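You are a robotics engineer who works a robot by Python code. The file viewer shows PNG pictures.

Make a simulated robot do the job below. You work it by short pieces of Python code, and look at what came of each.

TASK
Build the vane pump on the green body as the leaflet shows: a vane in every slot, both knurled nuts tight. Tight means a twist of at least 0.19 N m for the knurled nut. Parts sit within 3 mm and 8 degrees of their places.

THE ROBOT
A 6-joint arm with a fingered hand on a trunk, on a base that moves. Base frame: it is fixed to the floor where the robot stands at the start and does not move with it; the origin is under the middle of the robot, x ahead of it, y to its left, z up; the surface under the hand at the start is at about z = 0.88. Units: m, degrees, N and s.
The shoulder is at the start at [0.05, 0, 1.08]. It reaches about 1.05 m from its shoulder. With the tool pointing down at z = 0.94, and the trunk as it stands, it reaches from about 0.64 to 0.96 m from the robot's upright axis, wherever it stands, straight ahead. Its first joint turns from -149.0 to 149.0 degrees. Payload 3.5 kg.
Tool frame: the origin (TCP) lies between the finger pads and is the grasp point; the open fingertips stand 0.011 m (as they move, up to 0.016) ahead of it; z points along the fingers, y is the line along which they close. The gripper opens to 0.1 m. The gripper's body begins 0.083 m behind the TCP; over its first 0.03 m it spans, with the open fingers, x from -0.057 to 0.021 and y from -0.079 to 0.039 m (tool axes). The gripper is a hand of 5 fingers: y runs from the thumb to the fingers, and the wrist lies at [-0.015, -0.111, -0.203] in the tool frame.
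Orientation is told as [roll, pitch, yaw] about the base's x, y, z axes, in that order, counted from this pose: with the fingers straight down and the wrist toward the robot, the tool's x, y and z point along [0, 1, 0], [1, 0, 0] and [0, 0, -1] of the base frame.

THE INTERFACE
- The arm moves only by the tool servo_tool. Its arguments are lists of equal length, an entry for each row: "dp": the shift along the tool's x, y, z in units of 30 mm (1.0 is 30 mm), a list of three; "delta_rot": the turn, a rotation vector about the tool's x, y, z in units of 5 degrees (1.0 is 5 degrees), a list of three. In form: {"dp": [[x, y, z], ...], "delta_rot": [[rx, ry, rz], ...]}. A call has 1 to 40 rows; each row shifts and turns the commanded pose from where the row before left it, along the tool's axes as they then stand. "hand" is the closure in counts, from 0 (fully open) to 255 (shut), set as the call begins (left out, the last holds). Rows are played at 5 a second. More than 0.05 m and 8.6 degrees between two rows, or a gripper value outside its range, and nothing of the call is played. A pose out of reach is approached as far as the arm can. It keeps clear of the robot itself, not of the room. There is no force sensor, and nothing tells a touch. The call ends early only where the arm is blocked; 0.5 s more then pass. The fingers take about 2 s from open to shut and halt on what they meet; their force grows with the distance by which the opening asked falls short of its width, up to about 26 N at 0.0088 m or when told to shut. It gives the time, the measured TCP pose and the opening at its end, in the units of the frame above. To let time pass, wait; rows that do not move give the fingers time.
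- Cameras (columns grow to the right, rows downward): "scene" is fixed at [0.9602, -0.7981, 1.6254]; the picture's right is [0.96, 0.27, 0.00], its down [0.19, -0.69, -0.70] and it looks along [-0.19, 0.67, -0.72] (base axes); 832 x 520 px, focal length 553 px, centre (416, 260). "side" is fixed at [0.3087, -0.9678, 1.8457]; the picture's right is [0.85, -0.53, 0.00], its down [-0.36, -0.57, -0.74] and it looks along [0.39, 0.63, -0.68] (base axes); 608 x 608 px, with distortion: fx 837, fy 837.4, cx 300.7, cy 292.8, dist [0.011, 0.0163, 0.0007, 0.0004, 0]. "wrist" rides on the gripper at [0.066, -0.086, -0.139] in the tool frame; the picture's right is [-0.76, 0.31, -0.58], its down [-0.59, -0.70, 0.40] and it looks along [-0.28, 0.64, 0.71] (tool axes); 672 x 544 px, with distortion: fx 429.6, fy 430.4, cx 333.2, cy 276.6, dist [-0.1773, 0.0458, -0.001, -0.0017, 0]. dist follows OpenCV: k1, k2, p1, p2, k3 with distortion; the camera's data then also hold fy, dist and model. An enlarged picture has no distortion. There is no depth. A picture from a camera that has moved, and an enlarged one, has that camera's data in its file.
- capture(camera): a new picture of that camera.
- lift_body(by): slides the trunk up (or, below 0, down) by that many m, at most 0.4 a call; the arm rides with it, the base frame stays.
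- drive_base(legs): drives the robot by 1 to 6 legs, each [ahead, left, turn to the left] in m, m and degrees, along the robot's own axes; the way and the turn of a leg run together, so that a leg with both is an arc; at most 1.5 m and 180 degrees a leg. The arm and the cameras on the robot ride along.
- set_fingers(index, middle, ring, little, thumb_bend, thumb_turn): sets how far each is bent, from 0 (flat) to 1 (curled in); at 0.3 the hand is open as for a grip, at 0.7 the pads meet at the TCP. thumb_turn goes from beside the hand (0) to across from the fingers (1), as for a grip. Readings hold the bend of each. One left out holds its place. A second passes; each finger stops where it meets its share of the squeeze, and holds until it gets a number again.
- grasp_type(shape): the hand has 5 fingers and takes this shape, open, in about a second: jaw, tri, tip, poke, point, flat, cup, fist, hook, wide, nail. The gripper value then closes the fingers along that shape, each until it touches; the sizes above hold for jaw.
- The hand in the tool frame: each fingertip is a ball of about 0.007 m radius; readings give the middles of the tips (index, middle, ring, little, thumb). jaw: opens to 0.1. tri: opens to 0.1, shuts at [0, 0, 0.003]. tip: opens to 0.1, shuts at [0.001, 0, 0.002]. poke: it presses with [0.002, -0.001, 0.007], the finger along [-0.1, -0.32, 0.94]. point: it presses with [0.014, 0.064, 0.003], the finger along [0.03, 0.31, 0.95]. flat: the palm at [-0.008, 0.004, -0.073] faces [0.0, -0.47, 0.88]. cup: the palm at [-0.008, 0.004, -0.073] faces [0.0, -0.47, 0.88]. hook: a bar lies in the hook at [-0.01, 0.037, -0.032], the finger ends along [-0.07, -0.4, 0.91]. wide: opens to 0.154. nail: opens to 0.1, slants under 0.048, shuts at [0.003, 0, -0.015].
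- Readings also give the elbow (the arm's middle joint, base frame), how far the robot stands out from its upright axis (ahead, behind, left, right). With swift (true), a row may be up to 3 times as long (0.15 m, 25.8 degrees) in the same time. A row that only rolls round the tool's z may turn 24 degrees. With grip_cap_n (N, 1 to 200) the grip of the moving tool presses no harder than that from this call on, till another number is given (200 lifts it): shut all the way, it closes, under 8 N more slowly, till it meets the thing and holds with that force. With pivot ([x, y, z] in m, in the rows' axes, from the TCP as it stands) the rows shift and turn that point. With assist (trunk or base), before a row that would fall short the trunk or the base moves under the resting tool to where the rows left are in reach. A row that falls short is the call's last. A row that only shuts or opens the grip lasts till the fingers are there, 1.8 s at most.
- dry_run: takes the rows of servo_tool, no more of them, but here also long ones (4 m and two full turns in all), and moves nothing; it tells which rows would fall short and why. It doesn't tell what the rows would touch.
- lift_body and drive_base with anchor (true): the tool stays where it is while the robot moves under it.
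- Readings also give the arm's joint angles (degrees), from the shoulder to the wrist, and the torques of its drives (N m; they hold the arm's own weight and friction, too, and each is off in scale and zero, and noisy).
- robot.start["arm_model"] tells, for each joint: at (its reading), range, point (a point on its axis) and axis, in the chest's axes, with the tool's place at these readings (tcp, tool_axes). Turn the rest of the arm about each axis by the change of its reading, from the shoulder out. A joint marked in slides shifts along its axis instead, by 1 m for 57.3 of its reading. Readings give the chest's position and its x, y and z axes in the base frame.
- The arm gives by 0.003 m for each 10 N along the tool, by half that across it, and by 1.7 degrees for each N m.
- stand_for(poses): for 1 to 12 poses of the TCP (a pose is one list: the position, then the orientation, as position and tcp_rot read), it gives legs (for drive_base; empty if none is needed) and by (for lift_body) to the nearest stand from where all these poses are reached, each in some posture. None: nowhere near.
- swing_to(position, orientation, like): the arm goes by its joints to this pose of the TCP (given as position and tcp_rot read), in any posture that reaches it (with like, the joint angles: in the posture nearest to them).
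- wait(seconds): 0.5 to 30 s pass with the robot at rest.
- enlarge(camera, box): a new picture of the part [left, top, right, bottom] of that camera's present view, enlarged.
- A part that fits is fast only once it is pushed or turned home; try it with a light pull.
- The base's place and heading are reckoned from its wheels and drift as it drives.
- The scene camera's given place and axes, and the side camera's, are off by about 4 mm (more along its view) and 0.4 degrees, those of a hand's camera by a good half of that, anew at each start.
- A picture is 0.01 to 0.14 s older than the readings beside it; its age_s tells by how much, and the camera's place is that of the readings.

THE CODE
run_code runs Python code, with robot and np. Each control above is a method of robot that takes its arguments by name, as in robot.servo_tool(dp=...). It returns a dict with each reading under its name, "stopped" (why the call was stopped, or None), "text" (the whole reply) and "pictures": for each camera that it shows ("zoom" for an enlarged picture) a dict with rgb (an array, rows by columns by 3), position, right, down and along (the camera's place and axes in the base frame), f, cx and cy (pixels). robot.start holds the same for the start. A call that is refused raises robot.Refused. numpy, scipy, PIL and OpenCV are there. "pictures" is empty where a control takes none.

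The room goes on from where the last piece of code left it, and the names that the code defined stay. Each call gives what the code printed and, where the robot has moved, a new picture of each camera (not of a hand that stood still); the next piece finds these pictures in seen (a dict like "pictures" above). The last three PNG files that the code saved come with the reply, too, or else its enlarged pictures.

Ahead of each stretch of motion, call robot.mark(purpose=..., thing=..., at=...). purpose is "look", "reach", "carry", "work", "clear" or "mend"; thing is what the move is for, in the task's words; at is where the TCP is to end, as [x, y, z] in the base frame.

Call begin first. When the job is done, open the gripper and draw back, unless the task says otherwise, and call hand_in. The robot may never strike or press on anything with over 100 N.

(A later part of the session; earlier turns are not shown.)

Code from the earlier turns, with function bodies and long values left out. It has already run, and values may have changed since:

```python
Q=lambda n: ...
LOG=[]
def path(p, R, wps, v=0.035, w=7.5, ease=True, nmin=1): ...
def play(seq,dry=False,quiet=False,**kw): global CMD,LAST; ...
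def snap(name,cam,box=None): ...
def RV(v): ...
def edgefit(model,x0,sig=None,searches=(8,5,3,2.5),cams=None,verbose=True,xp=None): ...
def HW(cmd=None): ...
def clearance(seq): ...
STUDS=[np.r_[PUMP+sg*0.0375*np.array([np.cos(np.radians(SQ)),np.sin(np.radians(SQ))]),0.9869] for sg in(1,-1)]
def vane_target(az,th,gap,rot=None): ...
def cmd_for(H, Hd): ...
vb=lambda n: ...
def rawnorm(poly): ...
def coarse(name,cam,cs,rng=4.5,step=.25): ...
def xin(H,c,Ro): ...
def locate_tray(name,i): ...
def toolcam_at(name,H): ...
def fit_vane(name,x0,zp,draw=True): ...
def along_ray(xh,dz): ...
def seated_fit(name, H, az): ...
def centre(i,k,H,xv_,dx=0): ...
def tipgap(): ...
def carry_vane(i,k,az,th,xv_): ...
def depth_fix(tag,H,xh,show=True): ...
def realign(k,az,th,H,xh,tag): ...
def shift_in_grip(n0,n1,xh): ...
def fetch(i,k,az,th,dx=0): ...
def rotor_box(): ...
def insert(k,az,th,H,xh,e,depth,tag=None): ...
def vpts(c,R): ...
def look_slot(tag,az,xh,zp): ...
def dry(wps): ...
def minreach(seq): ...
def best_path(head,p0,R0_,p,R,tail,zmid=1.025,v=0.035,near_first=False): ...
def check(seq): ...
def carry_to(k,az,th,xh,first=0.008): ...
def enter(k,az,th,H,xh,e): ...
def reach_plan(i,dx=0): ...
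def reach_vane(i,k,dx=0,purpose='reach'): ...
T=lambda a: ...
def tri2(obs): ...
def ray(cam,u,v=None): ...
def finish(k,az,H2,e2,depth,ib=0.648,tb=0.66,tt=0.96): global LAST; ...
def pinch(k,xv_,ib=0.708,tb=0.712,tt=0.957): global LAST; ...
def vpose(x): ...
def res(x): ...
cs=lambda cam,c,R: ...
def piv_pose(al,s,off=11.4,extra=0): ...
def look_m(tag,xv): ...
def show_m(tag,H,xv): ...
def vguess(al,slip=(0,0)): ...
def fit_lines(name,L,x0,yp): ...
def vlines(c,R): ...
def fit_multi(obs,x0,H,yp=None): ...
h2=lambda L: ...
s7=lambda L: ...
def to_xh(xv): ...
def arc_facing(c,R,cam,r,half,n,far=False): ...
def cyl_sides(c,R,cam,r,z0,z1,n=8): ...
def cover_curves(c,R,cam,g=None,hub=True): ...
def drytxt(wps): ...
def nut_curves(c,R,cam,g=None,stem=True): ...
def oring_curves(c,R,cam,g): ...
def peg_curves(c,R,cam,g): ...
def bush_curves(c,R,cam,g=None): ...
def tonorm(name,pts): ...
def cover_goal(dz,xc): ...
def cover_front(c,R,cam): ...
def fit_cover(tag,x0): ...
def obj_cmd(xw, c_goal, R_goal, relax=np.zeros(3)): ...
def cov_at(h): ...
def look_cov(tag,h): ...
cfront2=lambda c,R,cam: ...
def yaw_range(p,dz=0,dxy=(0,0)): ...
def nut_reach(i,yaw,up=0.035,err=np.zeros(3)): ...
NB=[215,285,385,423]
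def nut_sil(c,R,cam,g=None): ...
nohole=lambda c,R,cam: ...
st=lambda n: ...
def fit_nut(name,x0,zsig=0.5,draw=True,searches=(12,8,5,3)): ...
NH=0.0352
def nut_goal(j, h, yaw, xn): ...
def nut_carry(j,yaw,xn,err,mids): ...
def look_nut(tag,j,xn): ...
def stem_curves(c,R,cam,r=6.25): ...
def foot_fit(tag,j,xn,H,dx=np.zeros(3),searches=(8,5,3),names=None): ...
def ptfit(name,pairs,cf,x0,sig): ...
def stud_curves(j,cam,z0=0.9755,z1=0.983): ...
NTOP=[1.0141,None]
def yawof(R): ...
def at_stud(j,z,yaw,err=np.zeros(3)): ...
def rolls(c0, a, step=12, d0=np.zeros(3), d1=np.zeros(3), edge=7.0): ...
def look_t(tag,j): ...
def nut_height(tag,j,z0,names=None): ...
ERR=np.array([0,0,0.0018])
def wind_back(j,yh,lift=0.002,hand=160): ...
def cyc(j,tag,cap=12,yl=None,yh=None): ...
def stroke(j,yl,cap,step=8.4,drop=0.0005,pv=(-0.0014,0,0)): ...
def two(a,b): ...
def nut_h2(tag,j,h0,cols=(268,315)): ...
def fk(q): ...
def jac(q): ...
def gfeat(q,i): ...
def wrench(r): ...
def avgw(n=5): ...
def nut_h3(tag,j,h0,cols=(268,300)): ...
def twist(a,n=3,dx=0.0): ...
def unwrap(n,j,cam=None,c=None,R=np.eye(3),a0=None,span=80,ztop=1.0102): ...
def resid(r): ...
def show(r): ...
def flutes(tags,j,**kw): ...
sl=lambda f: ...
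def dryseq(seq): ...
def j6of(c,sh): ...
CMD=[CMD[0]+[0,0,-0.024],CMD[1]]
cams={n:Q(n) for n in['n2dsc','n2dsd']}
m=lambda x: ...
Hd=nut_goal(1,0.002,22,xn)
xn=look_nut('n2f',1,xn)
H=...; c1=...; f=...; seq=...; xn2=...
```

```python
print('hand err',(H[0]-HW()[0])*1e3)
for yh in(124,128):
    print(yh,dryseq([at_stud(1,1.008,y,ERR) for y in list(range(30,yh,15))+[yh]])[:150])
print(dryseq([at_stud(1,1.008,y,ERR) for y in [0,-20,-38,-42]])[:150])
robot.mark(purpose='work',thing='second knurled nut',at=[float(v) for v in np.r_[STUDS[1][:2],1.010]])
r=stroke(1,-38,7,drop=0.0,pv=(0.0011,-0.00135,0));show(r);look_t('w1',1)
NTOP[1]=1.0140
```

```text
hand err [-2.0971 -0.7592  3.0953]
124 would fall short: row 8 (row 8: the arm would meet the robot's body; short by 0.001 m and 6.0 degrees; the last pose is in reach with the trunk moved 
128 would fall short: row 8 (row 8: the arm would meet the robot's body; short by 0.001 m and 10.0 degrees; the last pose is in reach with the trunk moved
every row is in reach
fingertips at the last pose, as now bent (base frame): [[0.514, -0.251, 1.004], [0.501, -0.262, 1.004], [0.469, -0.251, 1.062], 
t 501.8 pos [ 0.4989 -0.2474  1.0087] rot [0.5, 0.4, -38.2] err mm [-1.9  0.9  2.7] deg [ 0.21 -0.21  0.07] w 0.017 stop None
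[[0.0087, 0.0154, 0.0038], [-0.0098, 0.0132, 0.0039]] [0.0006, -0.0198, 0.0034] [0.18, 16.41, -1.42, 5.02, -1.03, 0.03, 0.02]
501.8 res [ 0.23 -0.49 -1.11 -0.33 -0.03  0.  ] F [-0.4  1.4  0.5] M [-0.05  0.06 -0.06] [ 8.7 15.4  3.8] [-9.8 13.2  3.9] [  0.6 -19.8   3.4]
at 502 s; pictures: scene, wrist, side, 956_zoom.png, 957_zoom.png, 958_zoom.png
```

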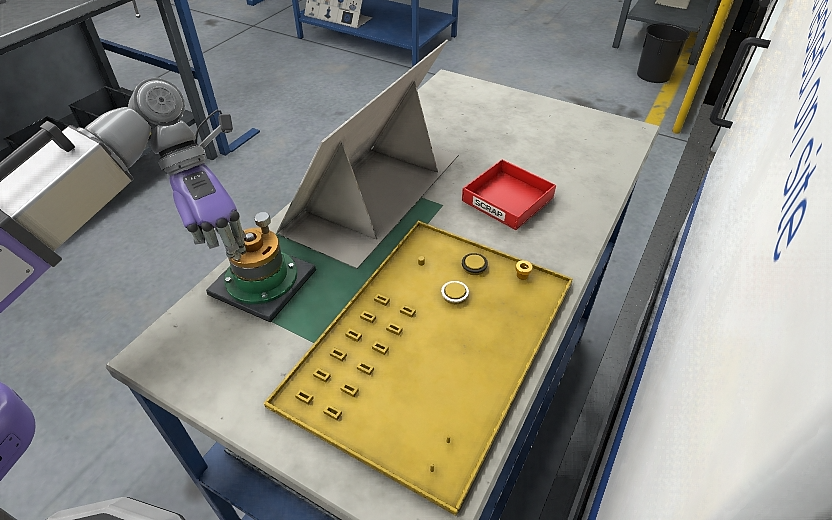

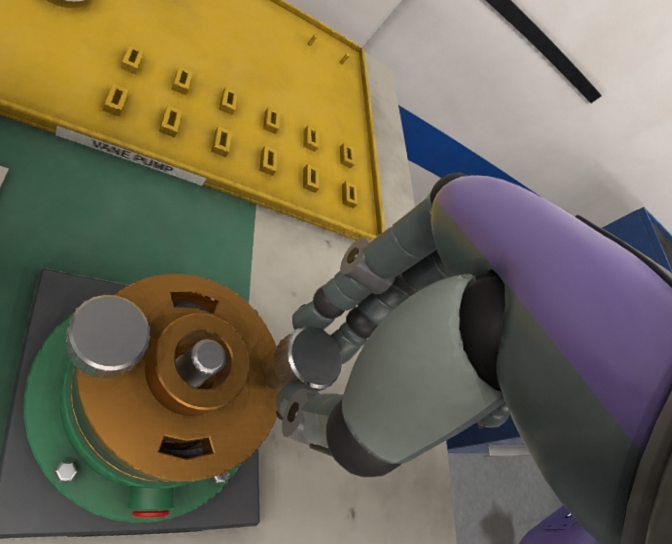

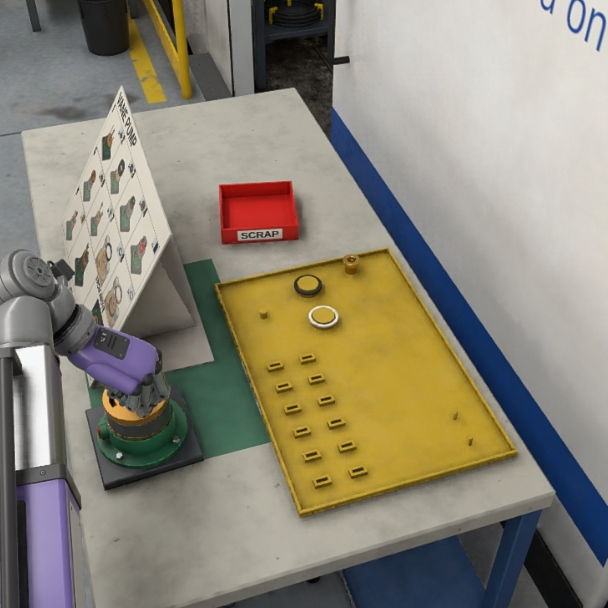

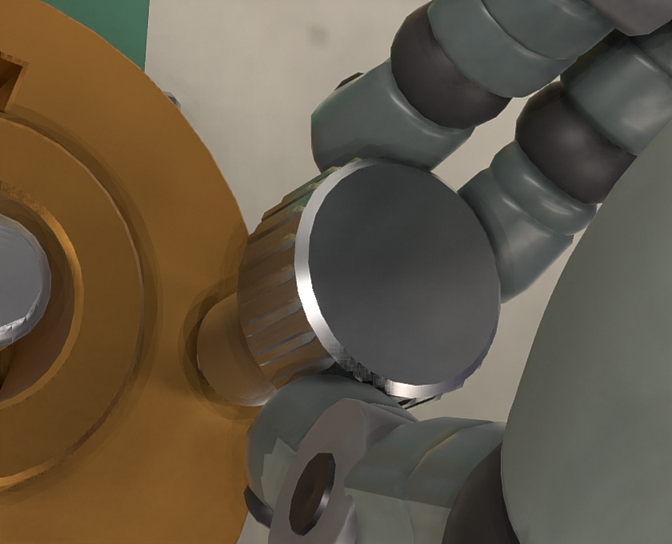

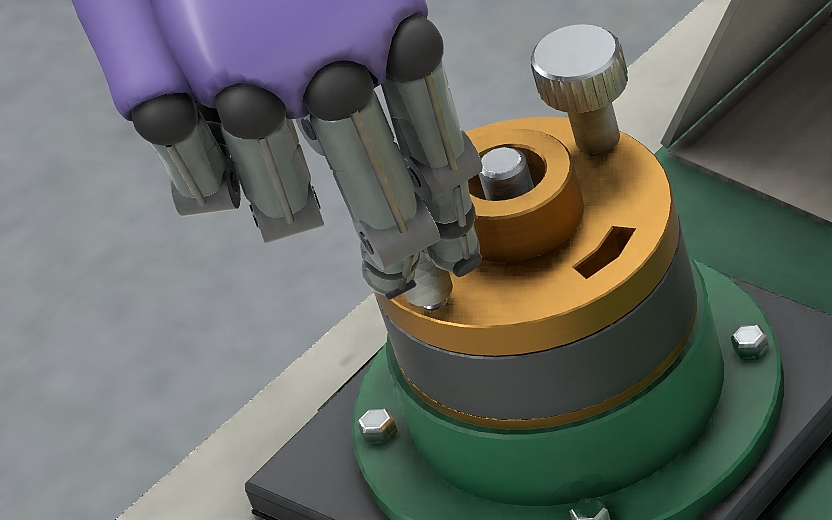

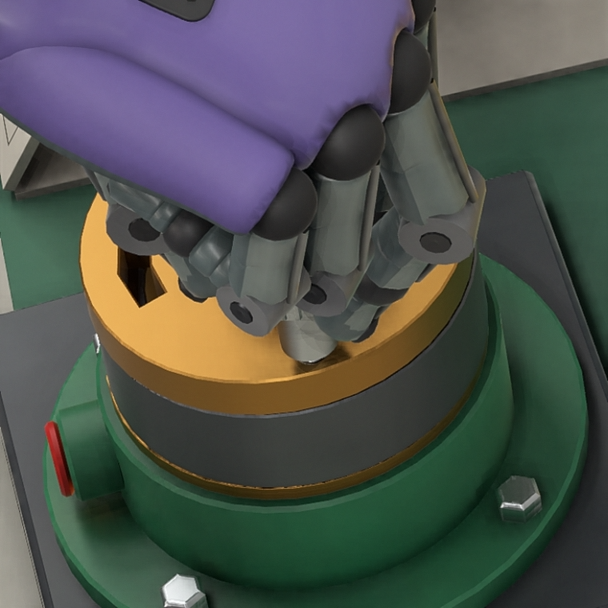

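```python
ERR0=ERR.copy();ERR=np.array([-0.0018,-0.0005,0.0022]);YH=114;YL=-40
r=wind_back(1,YH);print('back',r['position'],r['tcp_rot'],r['stopped']);show(r);look_t('w2',1);xn=fit_nut('w2',np.array([0,0,-3.,0,0,0]),zsig=1.0)
```

```text
back [0.4992, -0.2463, 1.0098] [-0.2, -0.7, 113.6] None
505.6 res [ 0.54 -1.52  0.22  0.06 -0.1   0.03] F [-0.3  0.3  1.5] M [-0.04  0.11 -0.03] [ 8.6 26.   3. ] [-9.1 26.6  4.7] [ -0.6 -27.    2.7]
fit [-1.43 -0.48 -3.    1.19  0.59] n 186 of 190 medabs 0.38 sd [0.05 0.07 0.12 0.08 0.08]
at 506 s; pictures: scene, wrist, side, ov.png
```

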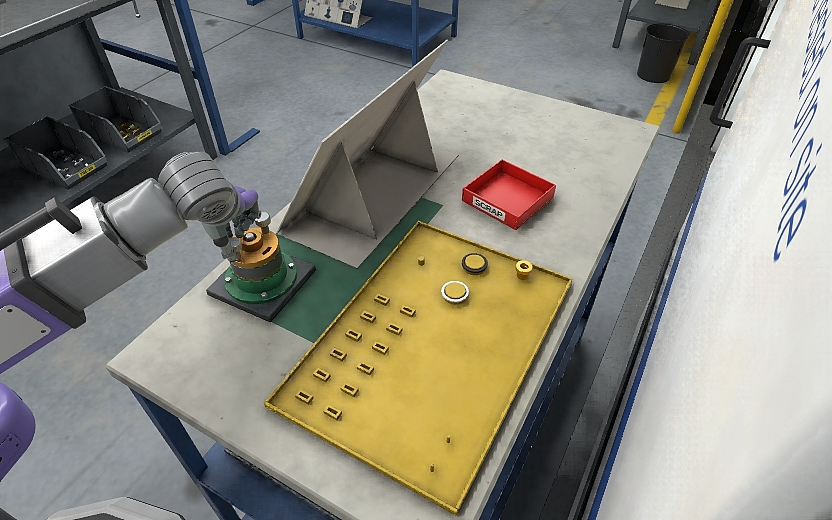

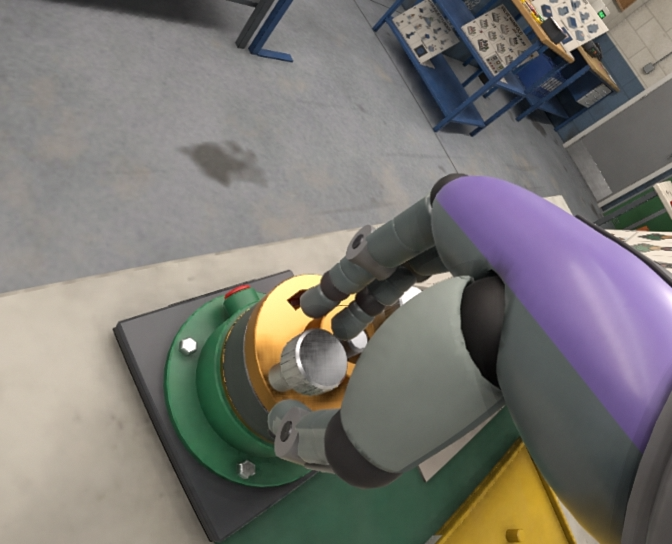

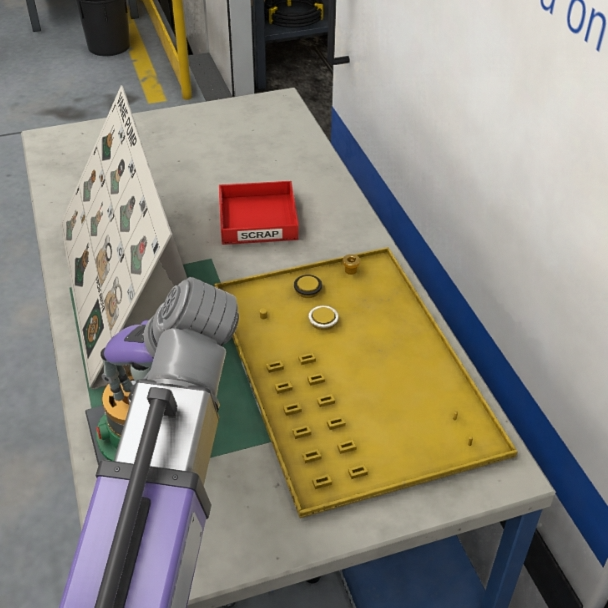

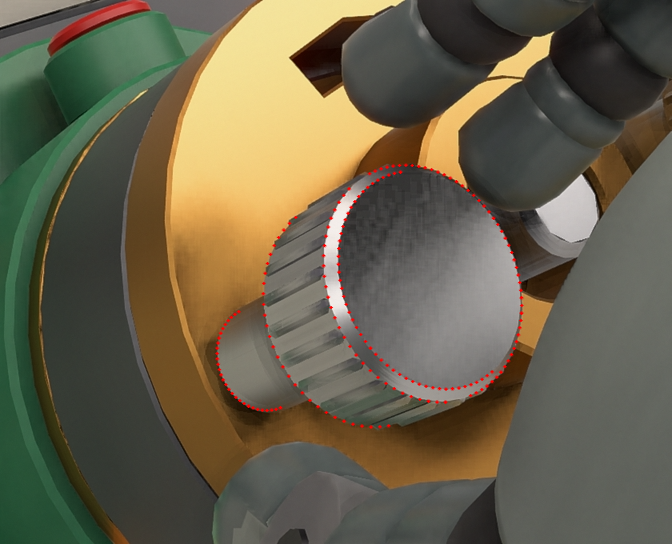

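```python
xa=fit_nut('w1',np.array([1.7,-2.4,-4.3,0,0,0]),zsig=1.0,draw=False,searches=(8,5,3))
AX={}
for yw,k,x in[(22,-3,xn2),(-38,-2,xa),(114,-1,xn)]:
    c,R,_=LOG[k];AX[yw]=c+R@(x[:3]*1e-3);print(yw,round(yawof(R),1),np.round(AX[yw]*1e3,1))
def axis_at(y):
    ks=sorted(AX);return np.array([np.interp(y,ks,[AX[k][i] for k in ks]) for i in range(2)])
def stroke2(yl,cap,x0,step=8.4,drop=0.0004,xe=None,lead=1):
    y0=yawof(CMD[1]);a=yl-y0;n=int(np.ceil(abs(a)/step))+1;w=np.ones(n);w[0]=.5;w[-1]=.5;u=np.cumsum(w)/w.sum();x0=np.r_[x0[:2],0]*1e-3;xe=x0 if xe is None else np.r_[xe,0]*1e-3
    e0=CMD[0][:2]-(axis_at(y0)-(CMD[1]@x0)[:2]);seq=[tuple(CMD)]*lead
    for f in u:
        R=CMD[1]@RV([0,0,-a*f]);seq.append((np.r_[axis_at(y0+a*f)-(R@(x0+(xe-x0)*f))[:2]+e0*(1-f),CMD[0][2]-drop*f],R))
    check(seq);r=play(seq,hand=255,grip_cap_n=cap,quiet=True);assert not r['stopped'],r['text'];show(r);return r
def wind2(yh,z,hand=170,lift=0.003,x0=(0,-0.8),step=17):
    y0=yawof(CMD[1]);Rh=CMD[1]@RV([0,0,-(yh-y0)]);end=np.r_[axis_at(yh)-(Rh@np.r_[x0,0]*1e-3)[:2],z];mid=np.r_[axis_at((y0+yh)/2),z+lift]
    seq=[tuple(CMD)]+rolls(CMD,yh-y0,step,mid-CMD[0],end-mid,8.0);check(seq);r=play(seq,hand=hand,quiet=True);assert not r['stopped'],r['text'];return r
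def h_sc(tag,j,h0):
    n=tag+'sc';cam=Q(n)
    cf=lambda z:arc_facing(np.r_[STUDS[j][:2],z*1e-3-NH+0.0005],np.eye(3),cam,6.0,50,24)
    x=edgefit(lambda x:[(n,cf(x[0]))],[1010.2+h0],sig=[2],cams={n:cam},searches=(4,3),verbose=False);print(tag,'foot %.2f'%(x[0]-1010.2));return x[0]-1010.2
h=h_sc('w1',1,3.8)
r=stroke2(YL,12,xn,xe=(-0.8,-1.5));look_t('w3',1);h=h_sc('w3',1,h-0.43);CAL=[avgw(4)]
```

```text
fit [ 1.93 -2.3  -4.02  0.01 -0.19] n 172 of 190 medabs 0.43 sd [0.05 0.07 0.13 0.09 0.08]
22 22.0 [ 500.5 -246.7 1010.3]
-38 -38.0 [ 500.2 -245.4 1010. ]
114 114.0 [ 501.7 -246.7 1011.2]
w1 foot 3.58
511.0 res [ 1.22  0.75 -3.99 -0.79 -1.17 -0.03] F [-4.1  3.1 -2.6] M [-0.05 -0.03  0.09] [ 8.4 13.3  4.1] [-9.8 13.6  2.7] [  0.4 -17.7   2.7]
w3 foot 3.12
yaw -40.6 tq [ 1.17 17.71 -1.16  1.98 -1.54 -1.27 -0.05] F [-4.4  3.2 -2.9] M [-0.07 -0.07  0.09]
at 513 s; pictures: scene, wrist, side, 968_zoom.png, 969_zoom.png, 970_zoom.png
```

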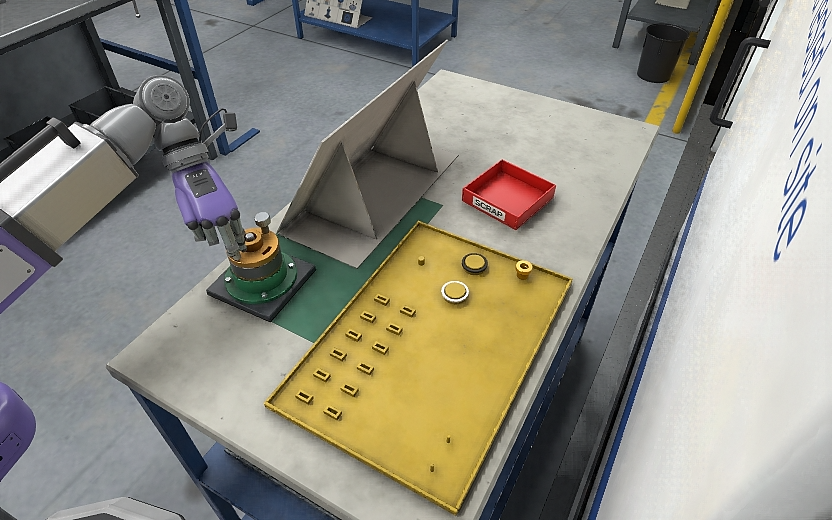

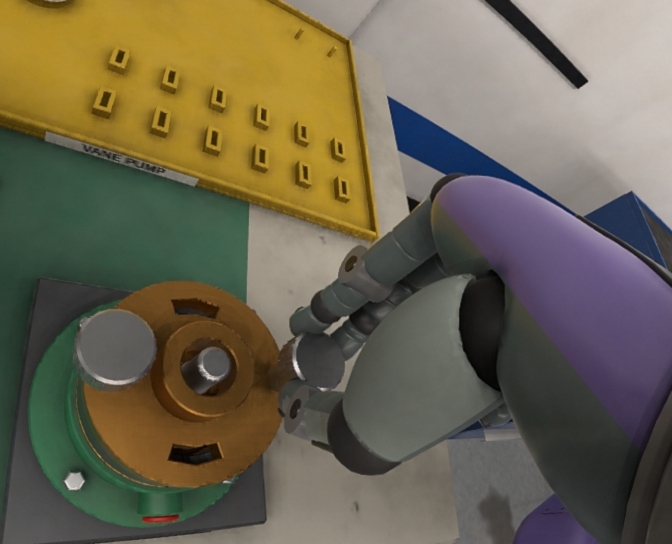

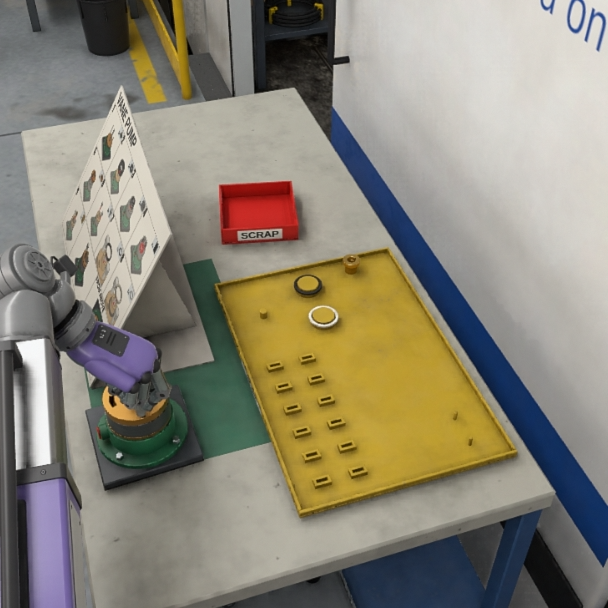

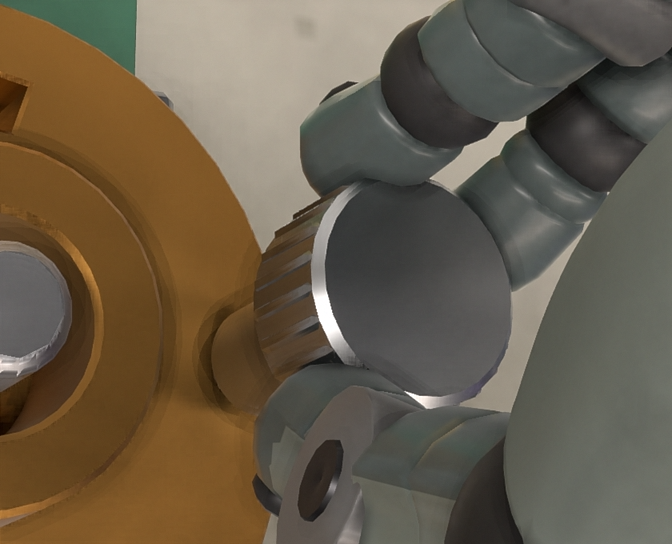

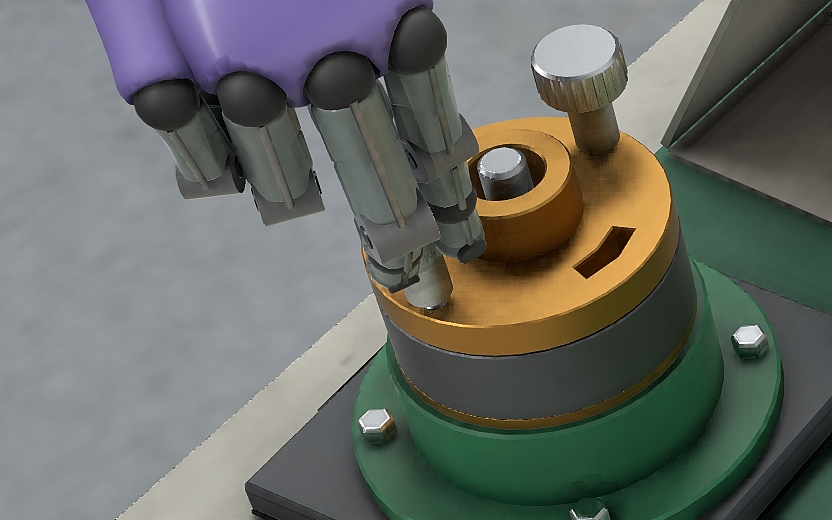

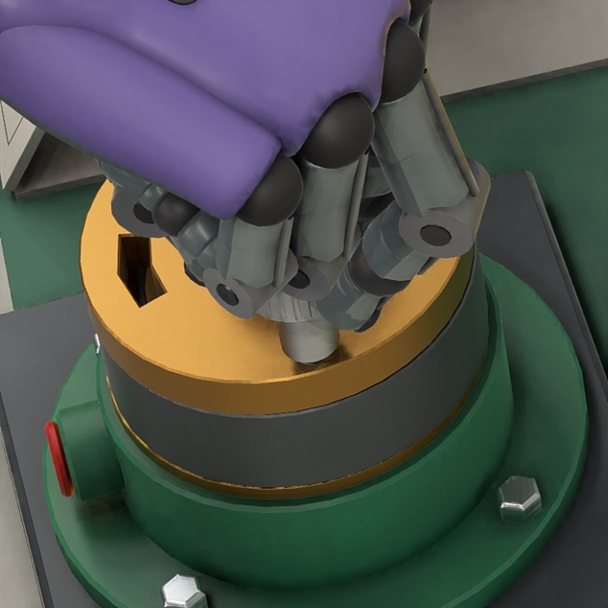

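```python
ZT=1.0107-3.12e-3  # nut top in command height, less its foot gap
def cyc2(tag,h,xe,cap=12,navg=4):
    robot.mark(purpose='work',thing='second knurled nut',at=[float(v) for v in np.r_[STUDS[1][:2],1.0102+h*1e-3-0.004]])
    r=wind2(YH,ZT+h*1e-3-0.004);show(r);snap(tag+'o','wrist',NB);x=fit_nut(tag+'o',np.array([0,-0.8,-4.,0,0,0]),zsig=1.0,draw=False,searches=(10,6,4,3))
    r=stroke2(YL,cap,x,xe=xe);look_t(tag,1);h=h_sc(tag,1,h-0.43)
    if navg: CAL.append(avgw(navg))
    return h
for tag,xe in[('w4',(1,-2.2)),('w5',(3.0,-2.2)),('w6',(1,-2.2))]: h=cyc2(tag,h,xe)
```

```text
516.8 res [ 0.27 -0.77 -0.2   0.04 -0.17 -0.09] F [ 0.  -0.2  0.7] M [-0.03  0.05 -0.14] [ 9.4 24.2  4.2] [-9.6 23.4  4.5] [ -0.3 -25.3   2.5]
fit [-0.68 -0.58 -2.88  1.3   0.72] n 189 of 190 medabs 0.38 sd [0.05 0.07 0.12 0.08 0.08]
522.2 res [ 0.65 -2.8  -6.56 -0.22 -1.56 -0.18] F [-5.7  3.   2.7] M [-0.1  -0.06  0.07] [ 9.7 14.2  3.9] [-8.6 13.8  2.7] [  0.9 -18.3   2.3]
w4 foot 2.67
yaw -40.9 tq [ 0.99 14.45 -1.32 -0.64 -0.78 -1.56 -0.14] F [-5.8  3.   2.9] M [-0.05 -0.07  0.1 ]
528.3 res [-1.03 -0.38  0.39 -0.04 -0.06  0.07] F [0.1 1.2 1.1] M [0.08 0.04 0.02] [ 9.  23.8  3.5] [-9.6 24.   3.9] [ -0.2 -24.5   3.2]
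fit [-0.1  -0.72 -3.32  1.34  0.54] n 189 of 190 medabs 0.36 sd [0.05 0.07 0.12 0.07 0.09]
533.7 res [ 0.93  0.14 -6.62 -0.25 -1.53 -0.18] F [-6.4  2.7 -0.7] M [ 0.02  0.01 -0.02] [ 9.5 14.2  3.8] [-9.5 12.1  3.6] [  0.2 -19.4   2.7]
w5 foot 2.31
yaw -41.3 tq [ 0.38 16.52 -1.3   0.92 -0.98 -1.49 -0.1 ] F [-5.5  1.9 -0.8] M [-0.06 -0.07  0.12]
539.6 res [-0.1  -0.35 -0.87 -0.    0.01  0.07] F [0.6 0.1 0.7] M [-0.03 -0.05  0.12] [ 8.9 23.1  4.2] [-7.7 23.6  3.3] [ -0.2 -24.4   3.1]
fit [ 0.44  0.31 -2.09  1.1   0.21] n 184 of 190 medabs 0.37 sd [0.05 0.07 0.12 0.08 0.08]
545.0 res [ 0.92 -1.1  -2.7  -0.12 -0.55 -0.06] F [-1.9  1.9  1.5] M [-0.01 -0.02  0.02] [ 8.7 14.3  4.3] [-7.7 14.4  4. ] [  0.7 -17.2   3.7]
w6 foot 1.93
yaw -40.7 tq [ 0.1  16.05 -1.2   5.61 -0.87 -0.14 -0.  ] F [-0.2  0.8  0.8] M [-0.06 -0.04  0.02]
at 547 s; pictures: scene, wrist, side, 1005_zoom.png, 1006_zoom.png, 1007_zoom.png
```

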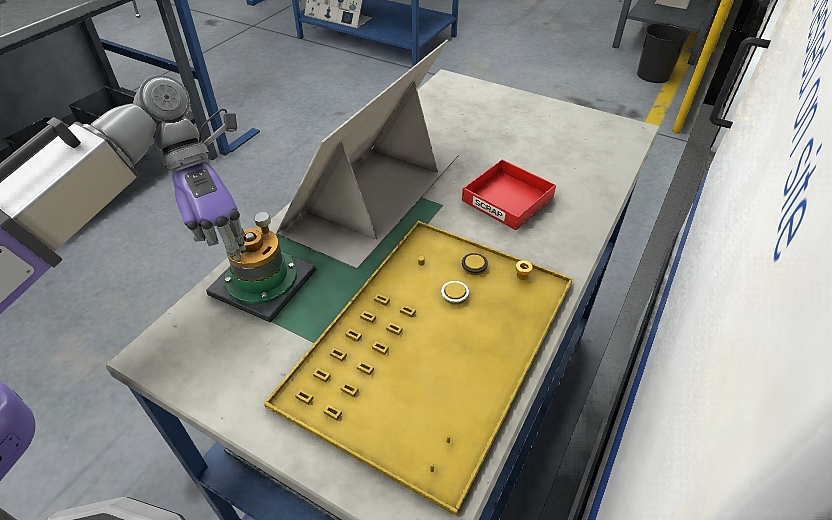

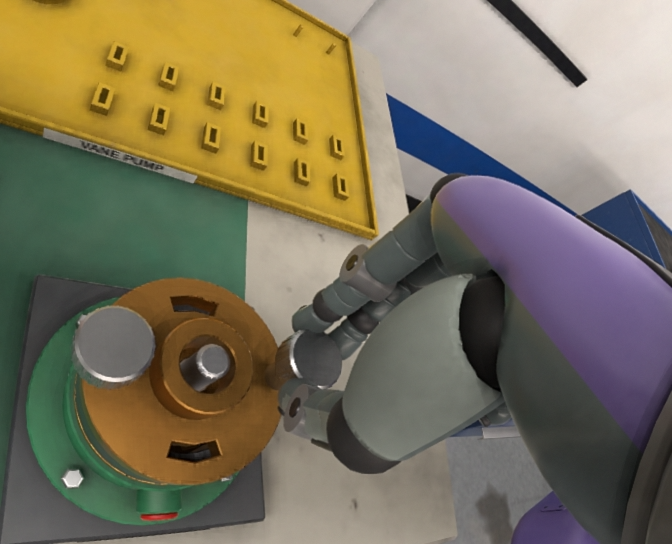

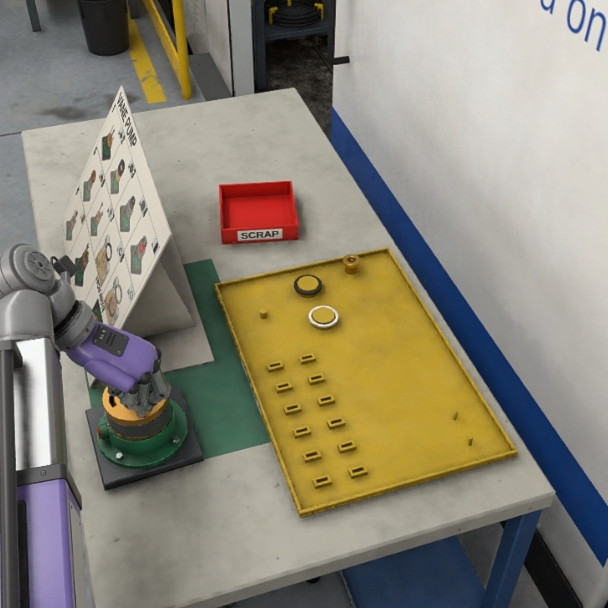

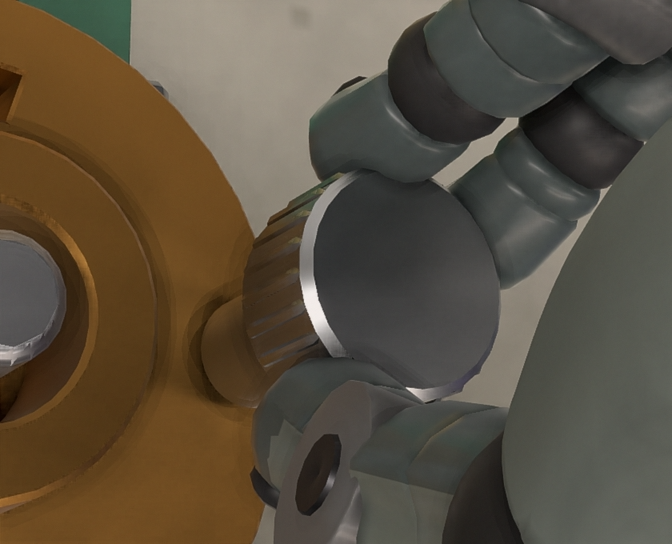

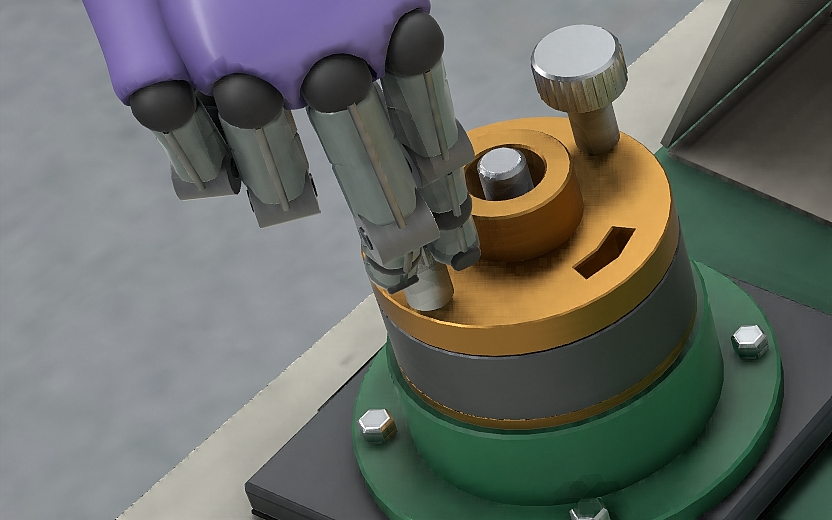

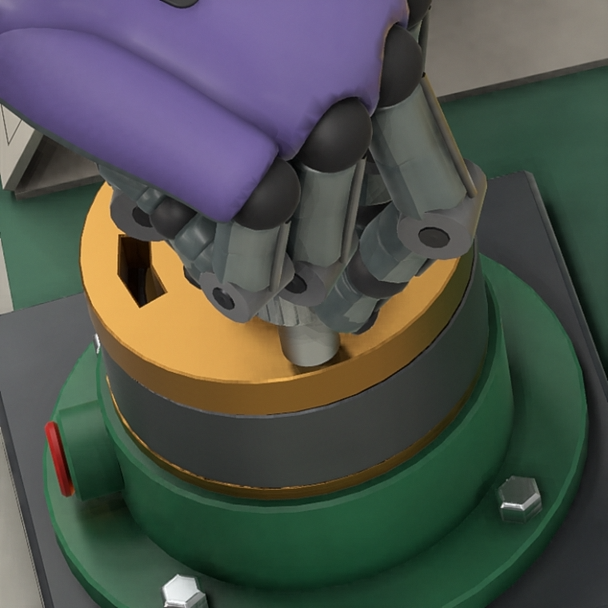

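```python
for tag,xe in[('w7',(-3,-2.2)),('w8',(-3.5,-2.2)),('w9',(-1.5,-2.2))]: h=cyc2(tag,h,xe)
```

```text
550.9 res [-0.38 -1.34 -1.54  0.04  0.02  0.09] F [1.  0.8 2.4] M [-0.07 -0.07  0.16] [ 8.4 23.6  3.4] [-7.9 23.3  4.1] [ -1.3 -25.5   2.4]
fit [ 0.04 -0.75 -2.52  1.22  0.6 ] n 187 of 190 medabs 0.36 sd [0.05 0.07 0.12 0.08 0.08]
555.9 res [ 1.05  1.16  3.35 -0.79  0.74  0.17] F [ 3.7  1.6 -2.3] M [-0.04 -0.    0.01] [ 8.7 12.5  3.9] [-9.4 13.9  3.1] [ -0.9 -17.9   2.7]
w7 foot 1.54
yaw -41.0 tq [ 1.36 18.24 -1.48 10.26 -1.51  0.91  0.2 ] F [ 4.6  1.8 -2.3] M [-0.03 -0.04  0.03]
562.0 res [ 0.07 -1.45 -0.42 -0.01  0.08  0.02] F [-0.   0.7  2.2] M [-0.06 -0.01  0.06] [ 7.9 24.7  3.6] [-9.2 24.6  3.4] [  0.1 -25.2   3.4]
fit [-0.96 -0.43 -1.07  1.53  0.38] n 186 of 190 medabs 0.37 sd [0.05 0.07 0.12 0.07 0.09]
567.5 res [ 2.25  0.85  3.74 -0.95  1.36  0.19] F [ 5.7  3.4 -0.5] M [ 0.01  0.09 -0.15] [ 9.1 13.   3. ] [-8.9 15.6  3.1] [ -1.3 -18.4   2.8]
w8 foot 1.14
yaw -41.1 tq [ 1.83 17.47 -1.12 11.71 -1.64  1.49  0.32] F [ 7.   2.5 -0.6] M [-0.04  0.    0.03]
573.2 res [-0.13 -1.45  0.15  0.03 -0.01 -0.03] F [-0.2  1.   2.1] M [-0.02  0.05 -0.06] [ 9.7 23.8  4.4] [-9.  23.   4.7] [ -0.5 -25.2   3. ]
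fit [-0.42 -0.27 -1.21  1.12  0.17] n 188 of 190 medabs 0.36 sd [0.05 0.07 0.12 0.07 0.08]
578.8 res [ 1.74  0.3   3.13 -0.7   0.77  0.18] F [ 4.1  2.3 -0.5] M [-0.02 -0.03  0.04] [ 9.7 13.1  2.7] [-9.2 13.5  3.5] [ -1.1 -18.4   3.5]
w9 foot 0.75
yaw -41.7 tq [ 1.74 17.75 -1.3  10.38 -1.5   0.86  0.17] F [ 4.9  2.1 -1.6] M [-0.03 -0.09  0.03]
at 581 s; pictures: scene, wrist, side, 1042_zoom.png, 1043_zoom.png, 1044_zoom.png
```

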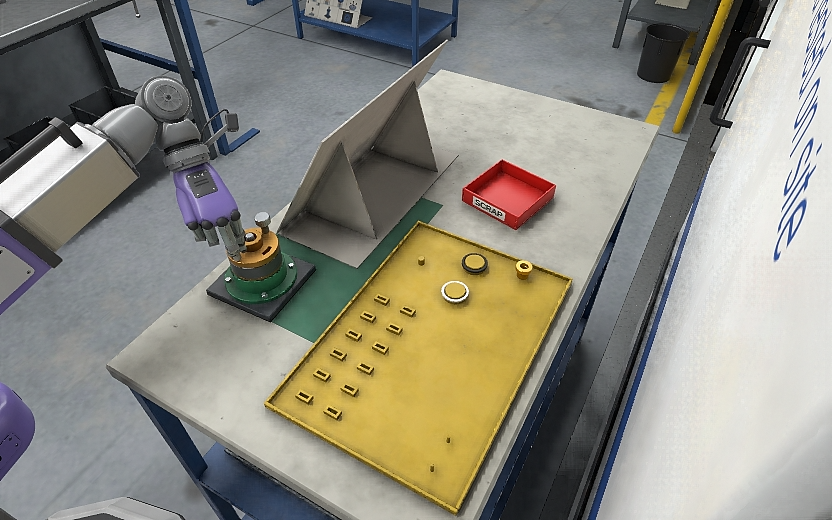

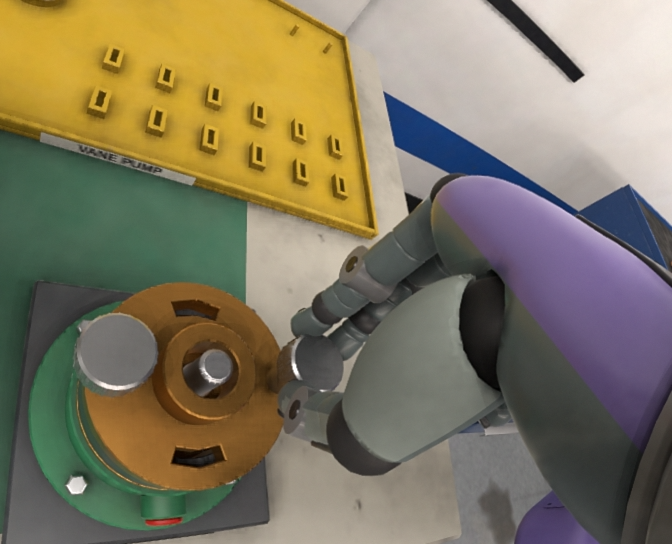

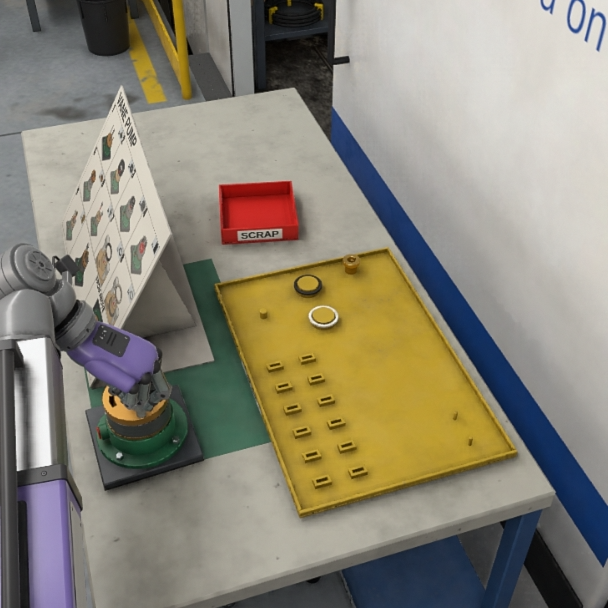

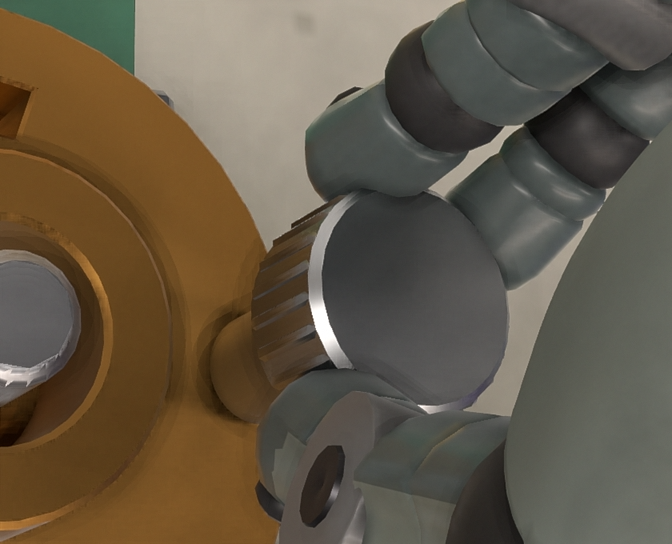

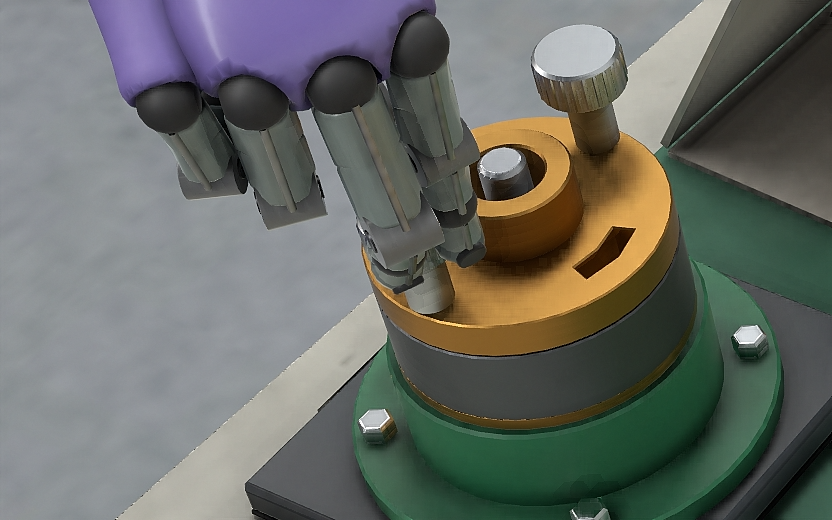

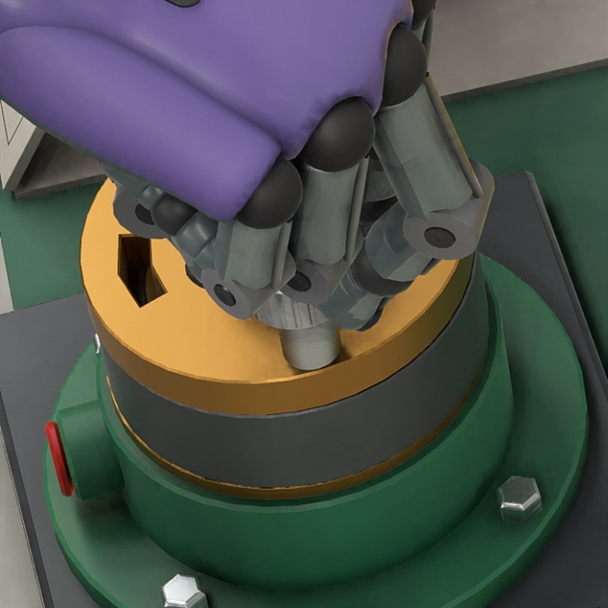

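```python
ZT-=0.002
for tag,xe in[('w10',(0,-2.2)),('w11',(0,-2.2))]: h=cyc2(tag,h,xe,navg=0)
def h_sd(tag,j,h0,cols):
    n=tag+'sd';cam=Q(n)
    cf=lambda z:arc_facing(np.r_[STUDS[j][:2],z*1e-3-NH+0.0005],np.eye(3),cam,6.0,50,24)
    x=edgefit(lambda x:[(n,cf(x[0]))],[1010.2+h0],sig=[2],cams={n:cam},searches=(4,3),verbose=False);return x[0]-1010.2
print([round(h_sd(t,1,h0,None),2) for t,h0 in[('w6',2),('w7',1.6),('w8',1.2),('w9',.8),('w10',.4),('w11',0)]])
```

```text
584.7 res [ 0.32 -1.27  0.64  0.04 -0.08  0.04] F [-0.5  0.5  1.3] M [-0.    0.12 -0.04] [ 9.  23.4  4. ] [-9.1 24.3  2.5] [  0.1 -25.8   3.4]
fit [-0.83 -0.64 -2.79  1.09  0.23] n 187 of 190 medabs 0.42 sd [0.05 0.07 0.12 0.08 0.08]
589.8 res [ 0.82 -0.39 -0.73 -0.13  0.    0.01] F [0.1 1.4 0.9] M [ 0.02  0.02 -0.02] [ 7.4 13.4  3.9] [-9.2 14.3  3.2] [ -0.5 -16.9   2.3]
w10 foot 0.36
593.7 res [ 0.36 -0.96 -1.41  0.08 -0.1   0.05] F [ 0.9 -0.2  1.1] M [-0.09 -0.03  0.08] [ 8.6 23.2  3.8] [-9.1 23.1  4.9] [  0.3 -24.8   3. ]
fit [ 0.31 -1.53 -5.51  3.34  0.36] n 111 of 190 medabs 0.85 sd [0.1  0.13 0.24 0.09 0.09]
598.8 res [ 0.25  0.35 -4.04 -0.73 -1.33 -0.06] F [-4.6  2.2 -2.8] M [-0.11 -0.05  0.11] [ 8.7 13.9  3.8] [-9.4 13.8  4.5] [ -0.3 -18.4   3.2]
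w11 foot -0.08
[np.float64(1.73), np.float64(1.32), np.float64(0.94), np.float64(0.59), np.float64(0.24), np.float64(-0.27)]
at 599 s; pictures: scene, wrist, side, 1063_zoom.png, 1064_zoom.png, 1065_zoom.png
```

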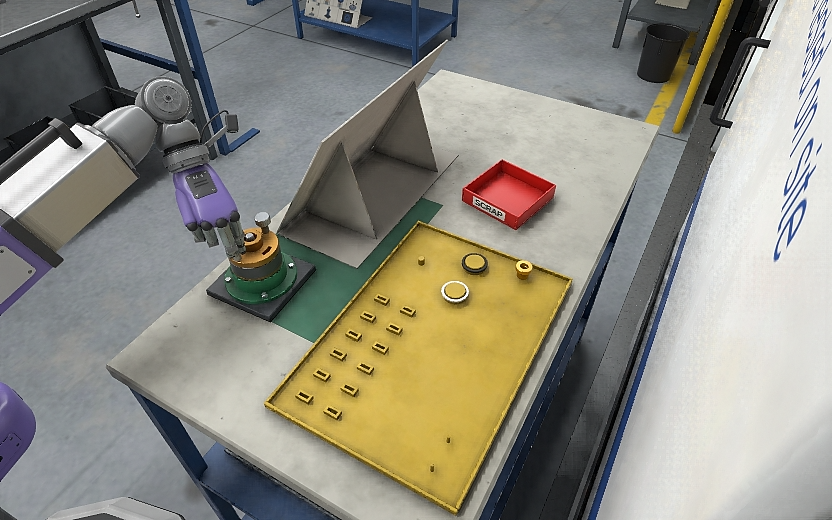

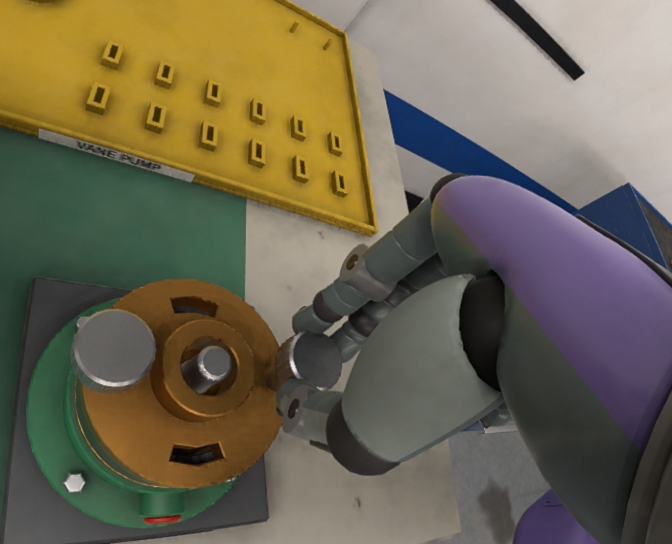

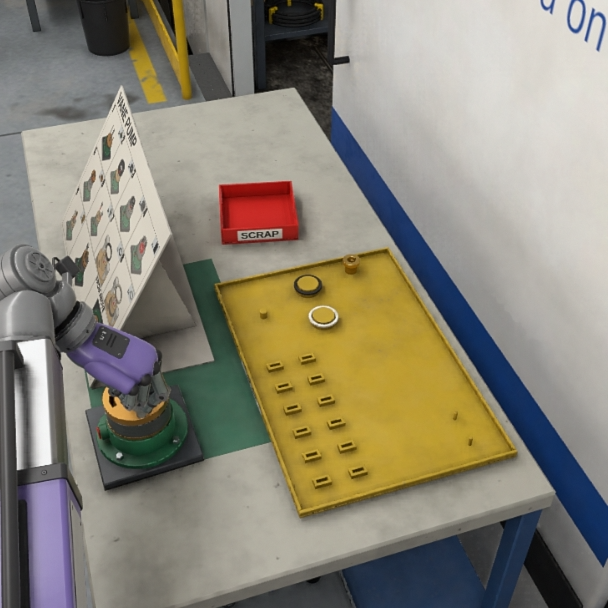

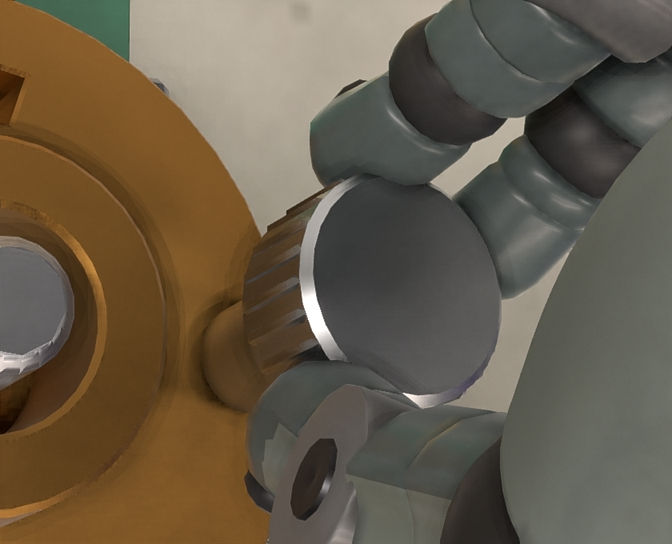

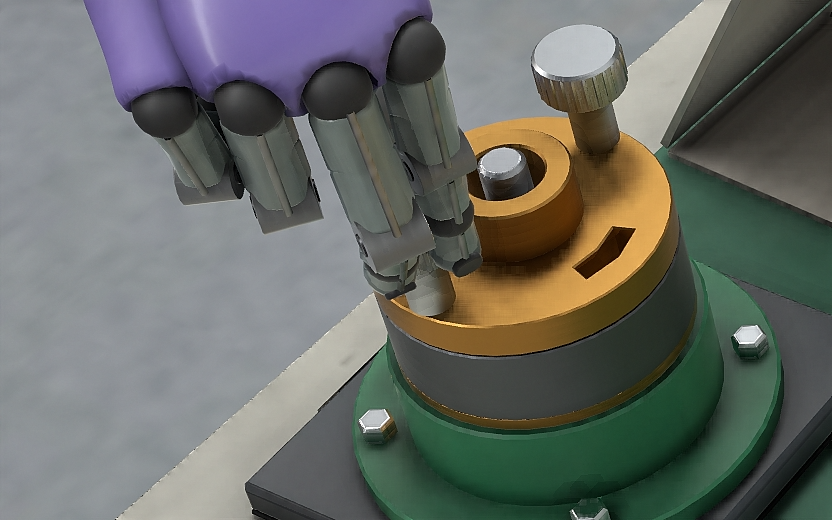

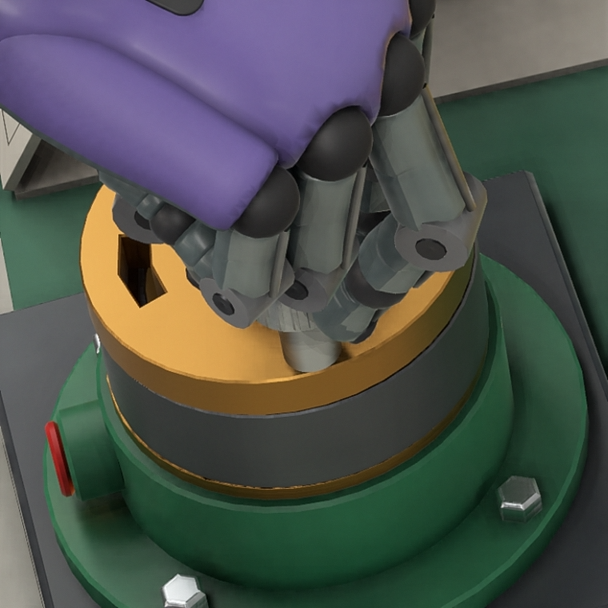

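```python
robot.mark(purpose='work',thing='second knurled nut',at=[float(v) for v in np.r_[STUDS[1][:2],1.006]])
r=wind2(YH,ZT+h*1e-3-0.004);show(r);snap('w12o','wrist',NB);x=fit_nut('w12o',np.array([-0.4,-0.5,-3.,1,0.3,0]),zsig=1.0,draw=False,searches=(10,6,4,3))
for k,(yl,xe) in enumerate([(55,(0,-1.4)),(10,(0,-1.8)),(-40,(0,-2.2))]):
    r=stroke2(yl,12,x,xe=xe,drop=0.0001,lead=1 if k==0 else 0);x=np.array(xe);look_t('w12_%d'%k,1)
    if r['fingertips'][4][0]<-0.0025: print('wound up at',yl);break
h=h_sc('w12_%d'%k,1,h-0.3)
```

```text
602.7 res [ 0.14 -1.54 -1.   -0.07  0.05 -0.09] F [0.1 0.4 2.6] M [-0.09 -0.07 -0.02] [ 9.2 24.4  3.8] [-8.8 23.9  4.2] [  0.4 -24.4   3.3]
fit [-1.74 -1.14 -1.82  1.1   0.16] n 188 of 190 medabs 0.39 sd [0.06 0.07 0.13 0.07 0.08]
605.9 res [ 0.44 -2.11 -2.07 -0.5  -0.32 -0.04] F [-1.6 -0.6  3.2] M [-0.11 -0.04  0.08] [ 9.1 13.   3.2] [-8.2 14.2  4.1] [  0.3 -18.7   2.7]
607.5 res [ 1.41 -0.9  -1.63 -0.62 -0.55 -0.07] F [-2.7  1.5  1. ] M [-0.   -0.07  0.07] [ 8.7 12.5  2.3] [-8.2 14.2  4.1] [ -0.4 -18.    3.8]
609.3 res [ 0.28 -1.49 -5.16 -0.32 -1.45 -0.1 ] F [-5.1  2.1  0.4] M [-0.1  -0.07  0.14] [10.9 12.4  3.3] [-8.2 14.   3.7] [ -0.4 -18.    3.8]
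w12_2 foot -0.44
at 609 s; pictures: scene, wrist, side, 1082_zoom.png, 1083_zoom.png, 1084_zoom.png
```

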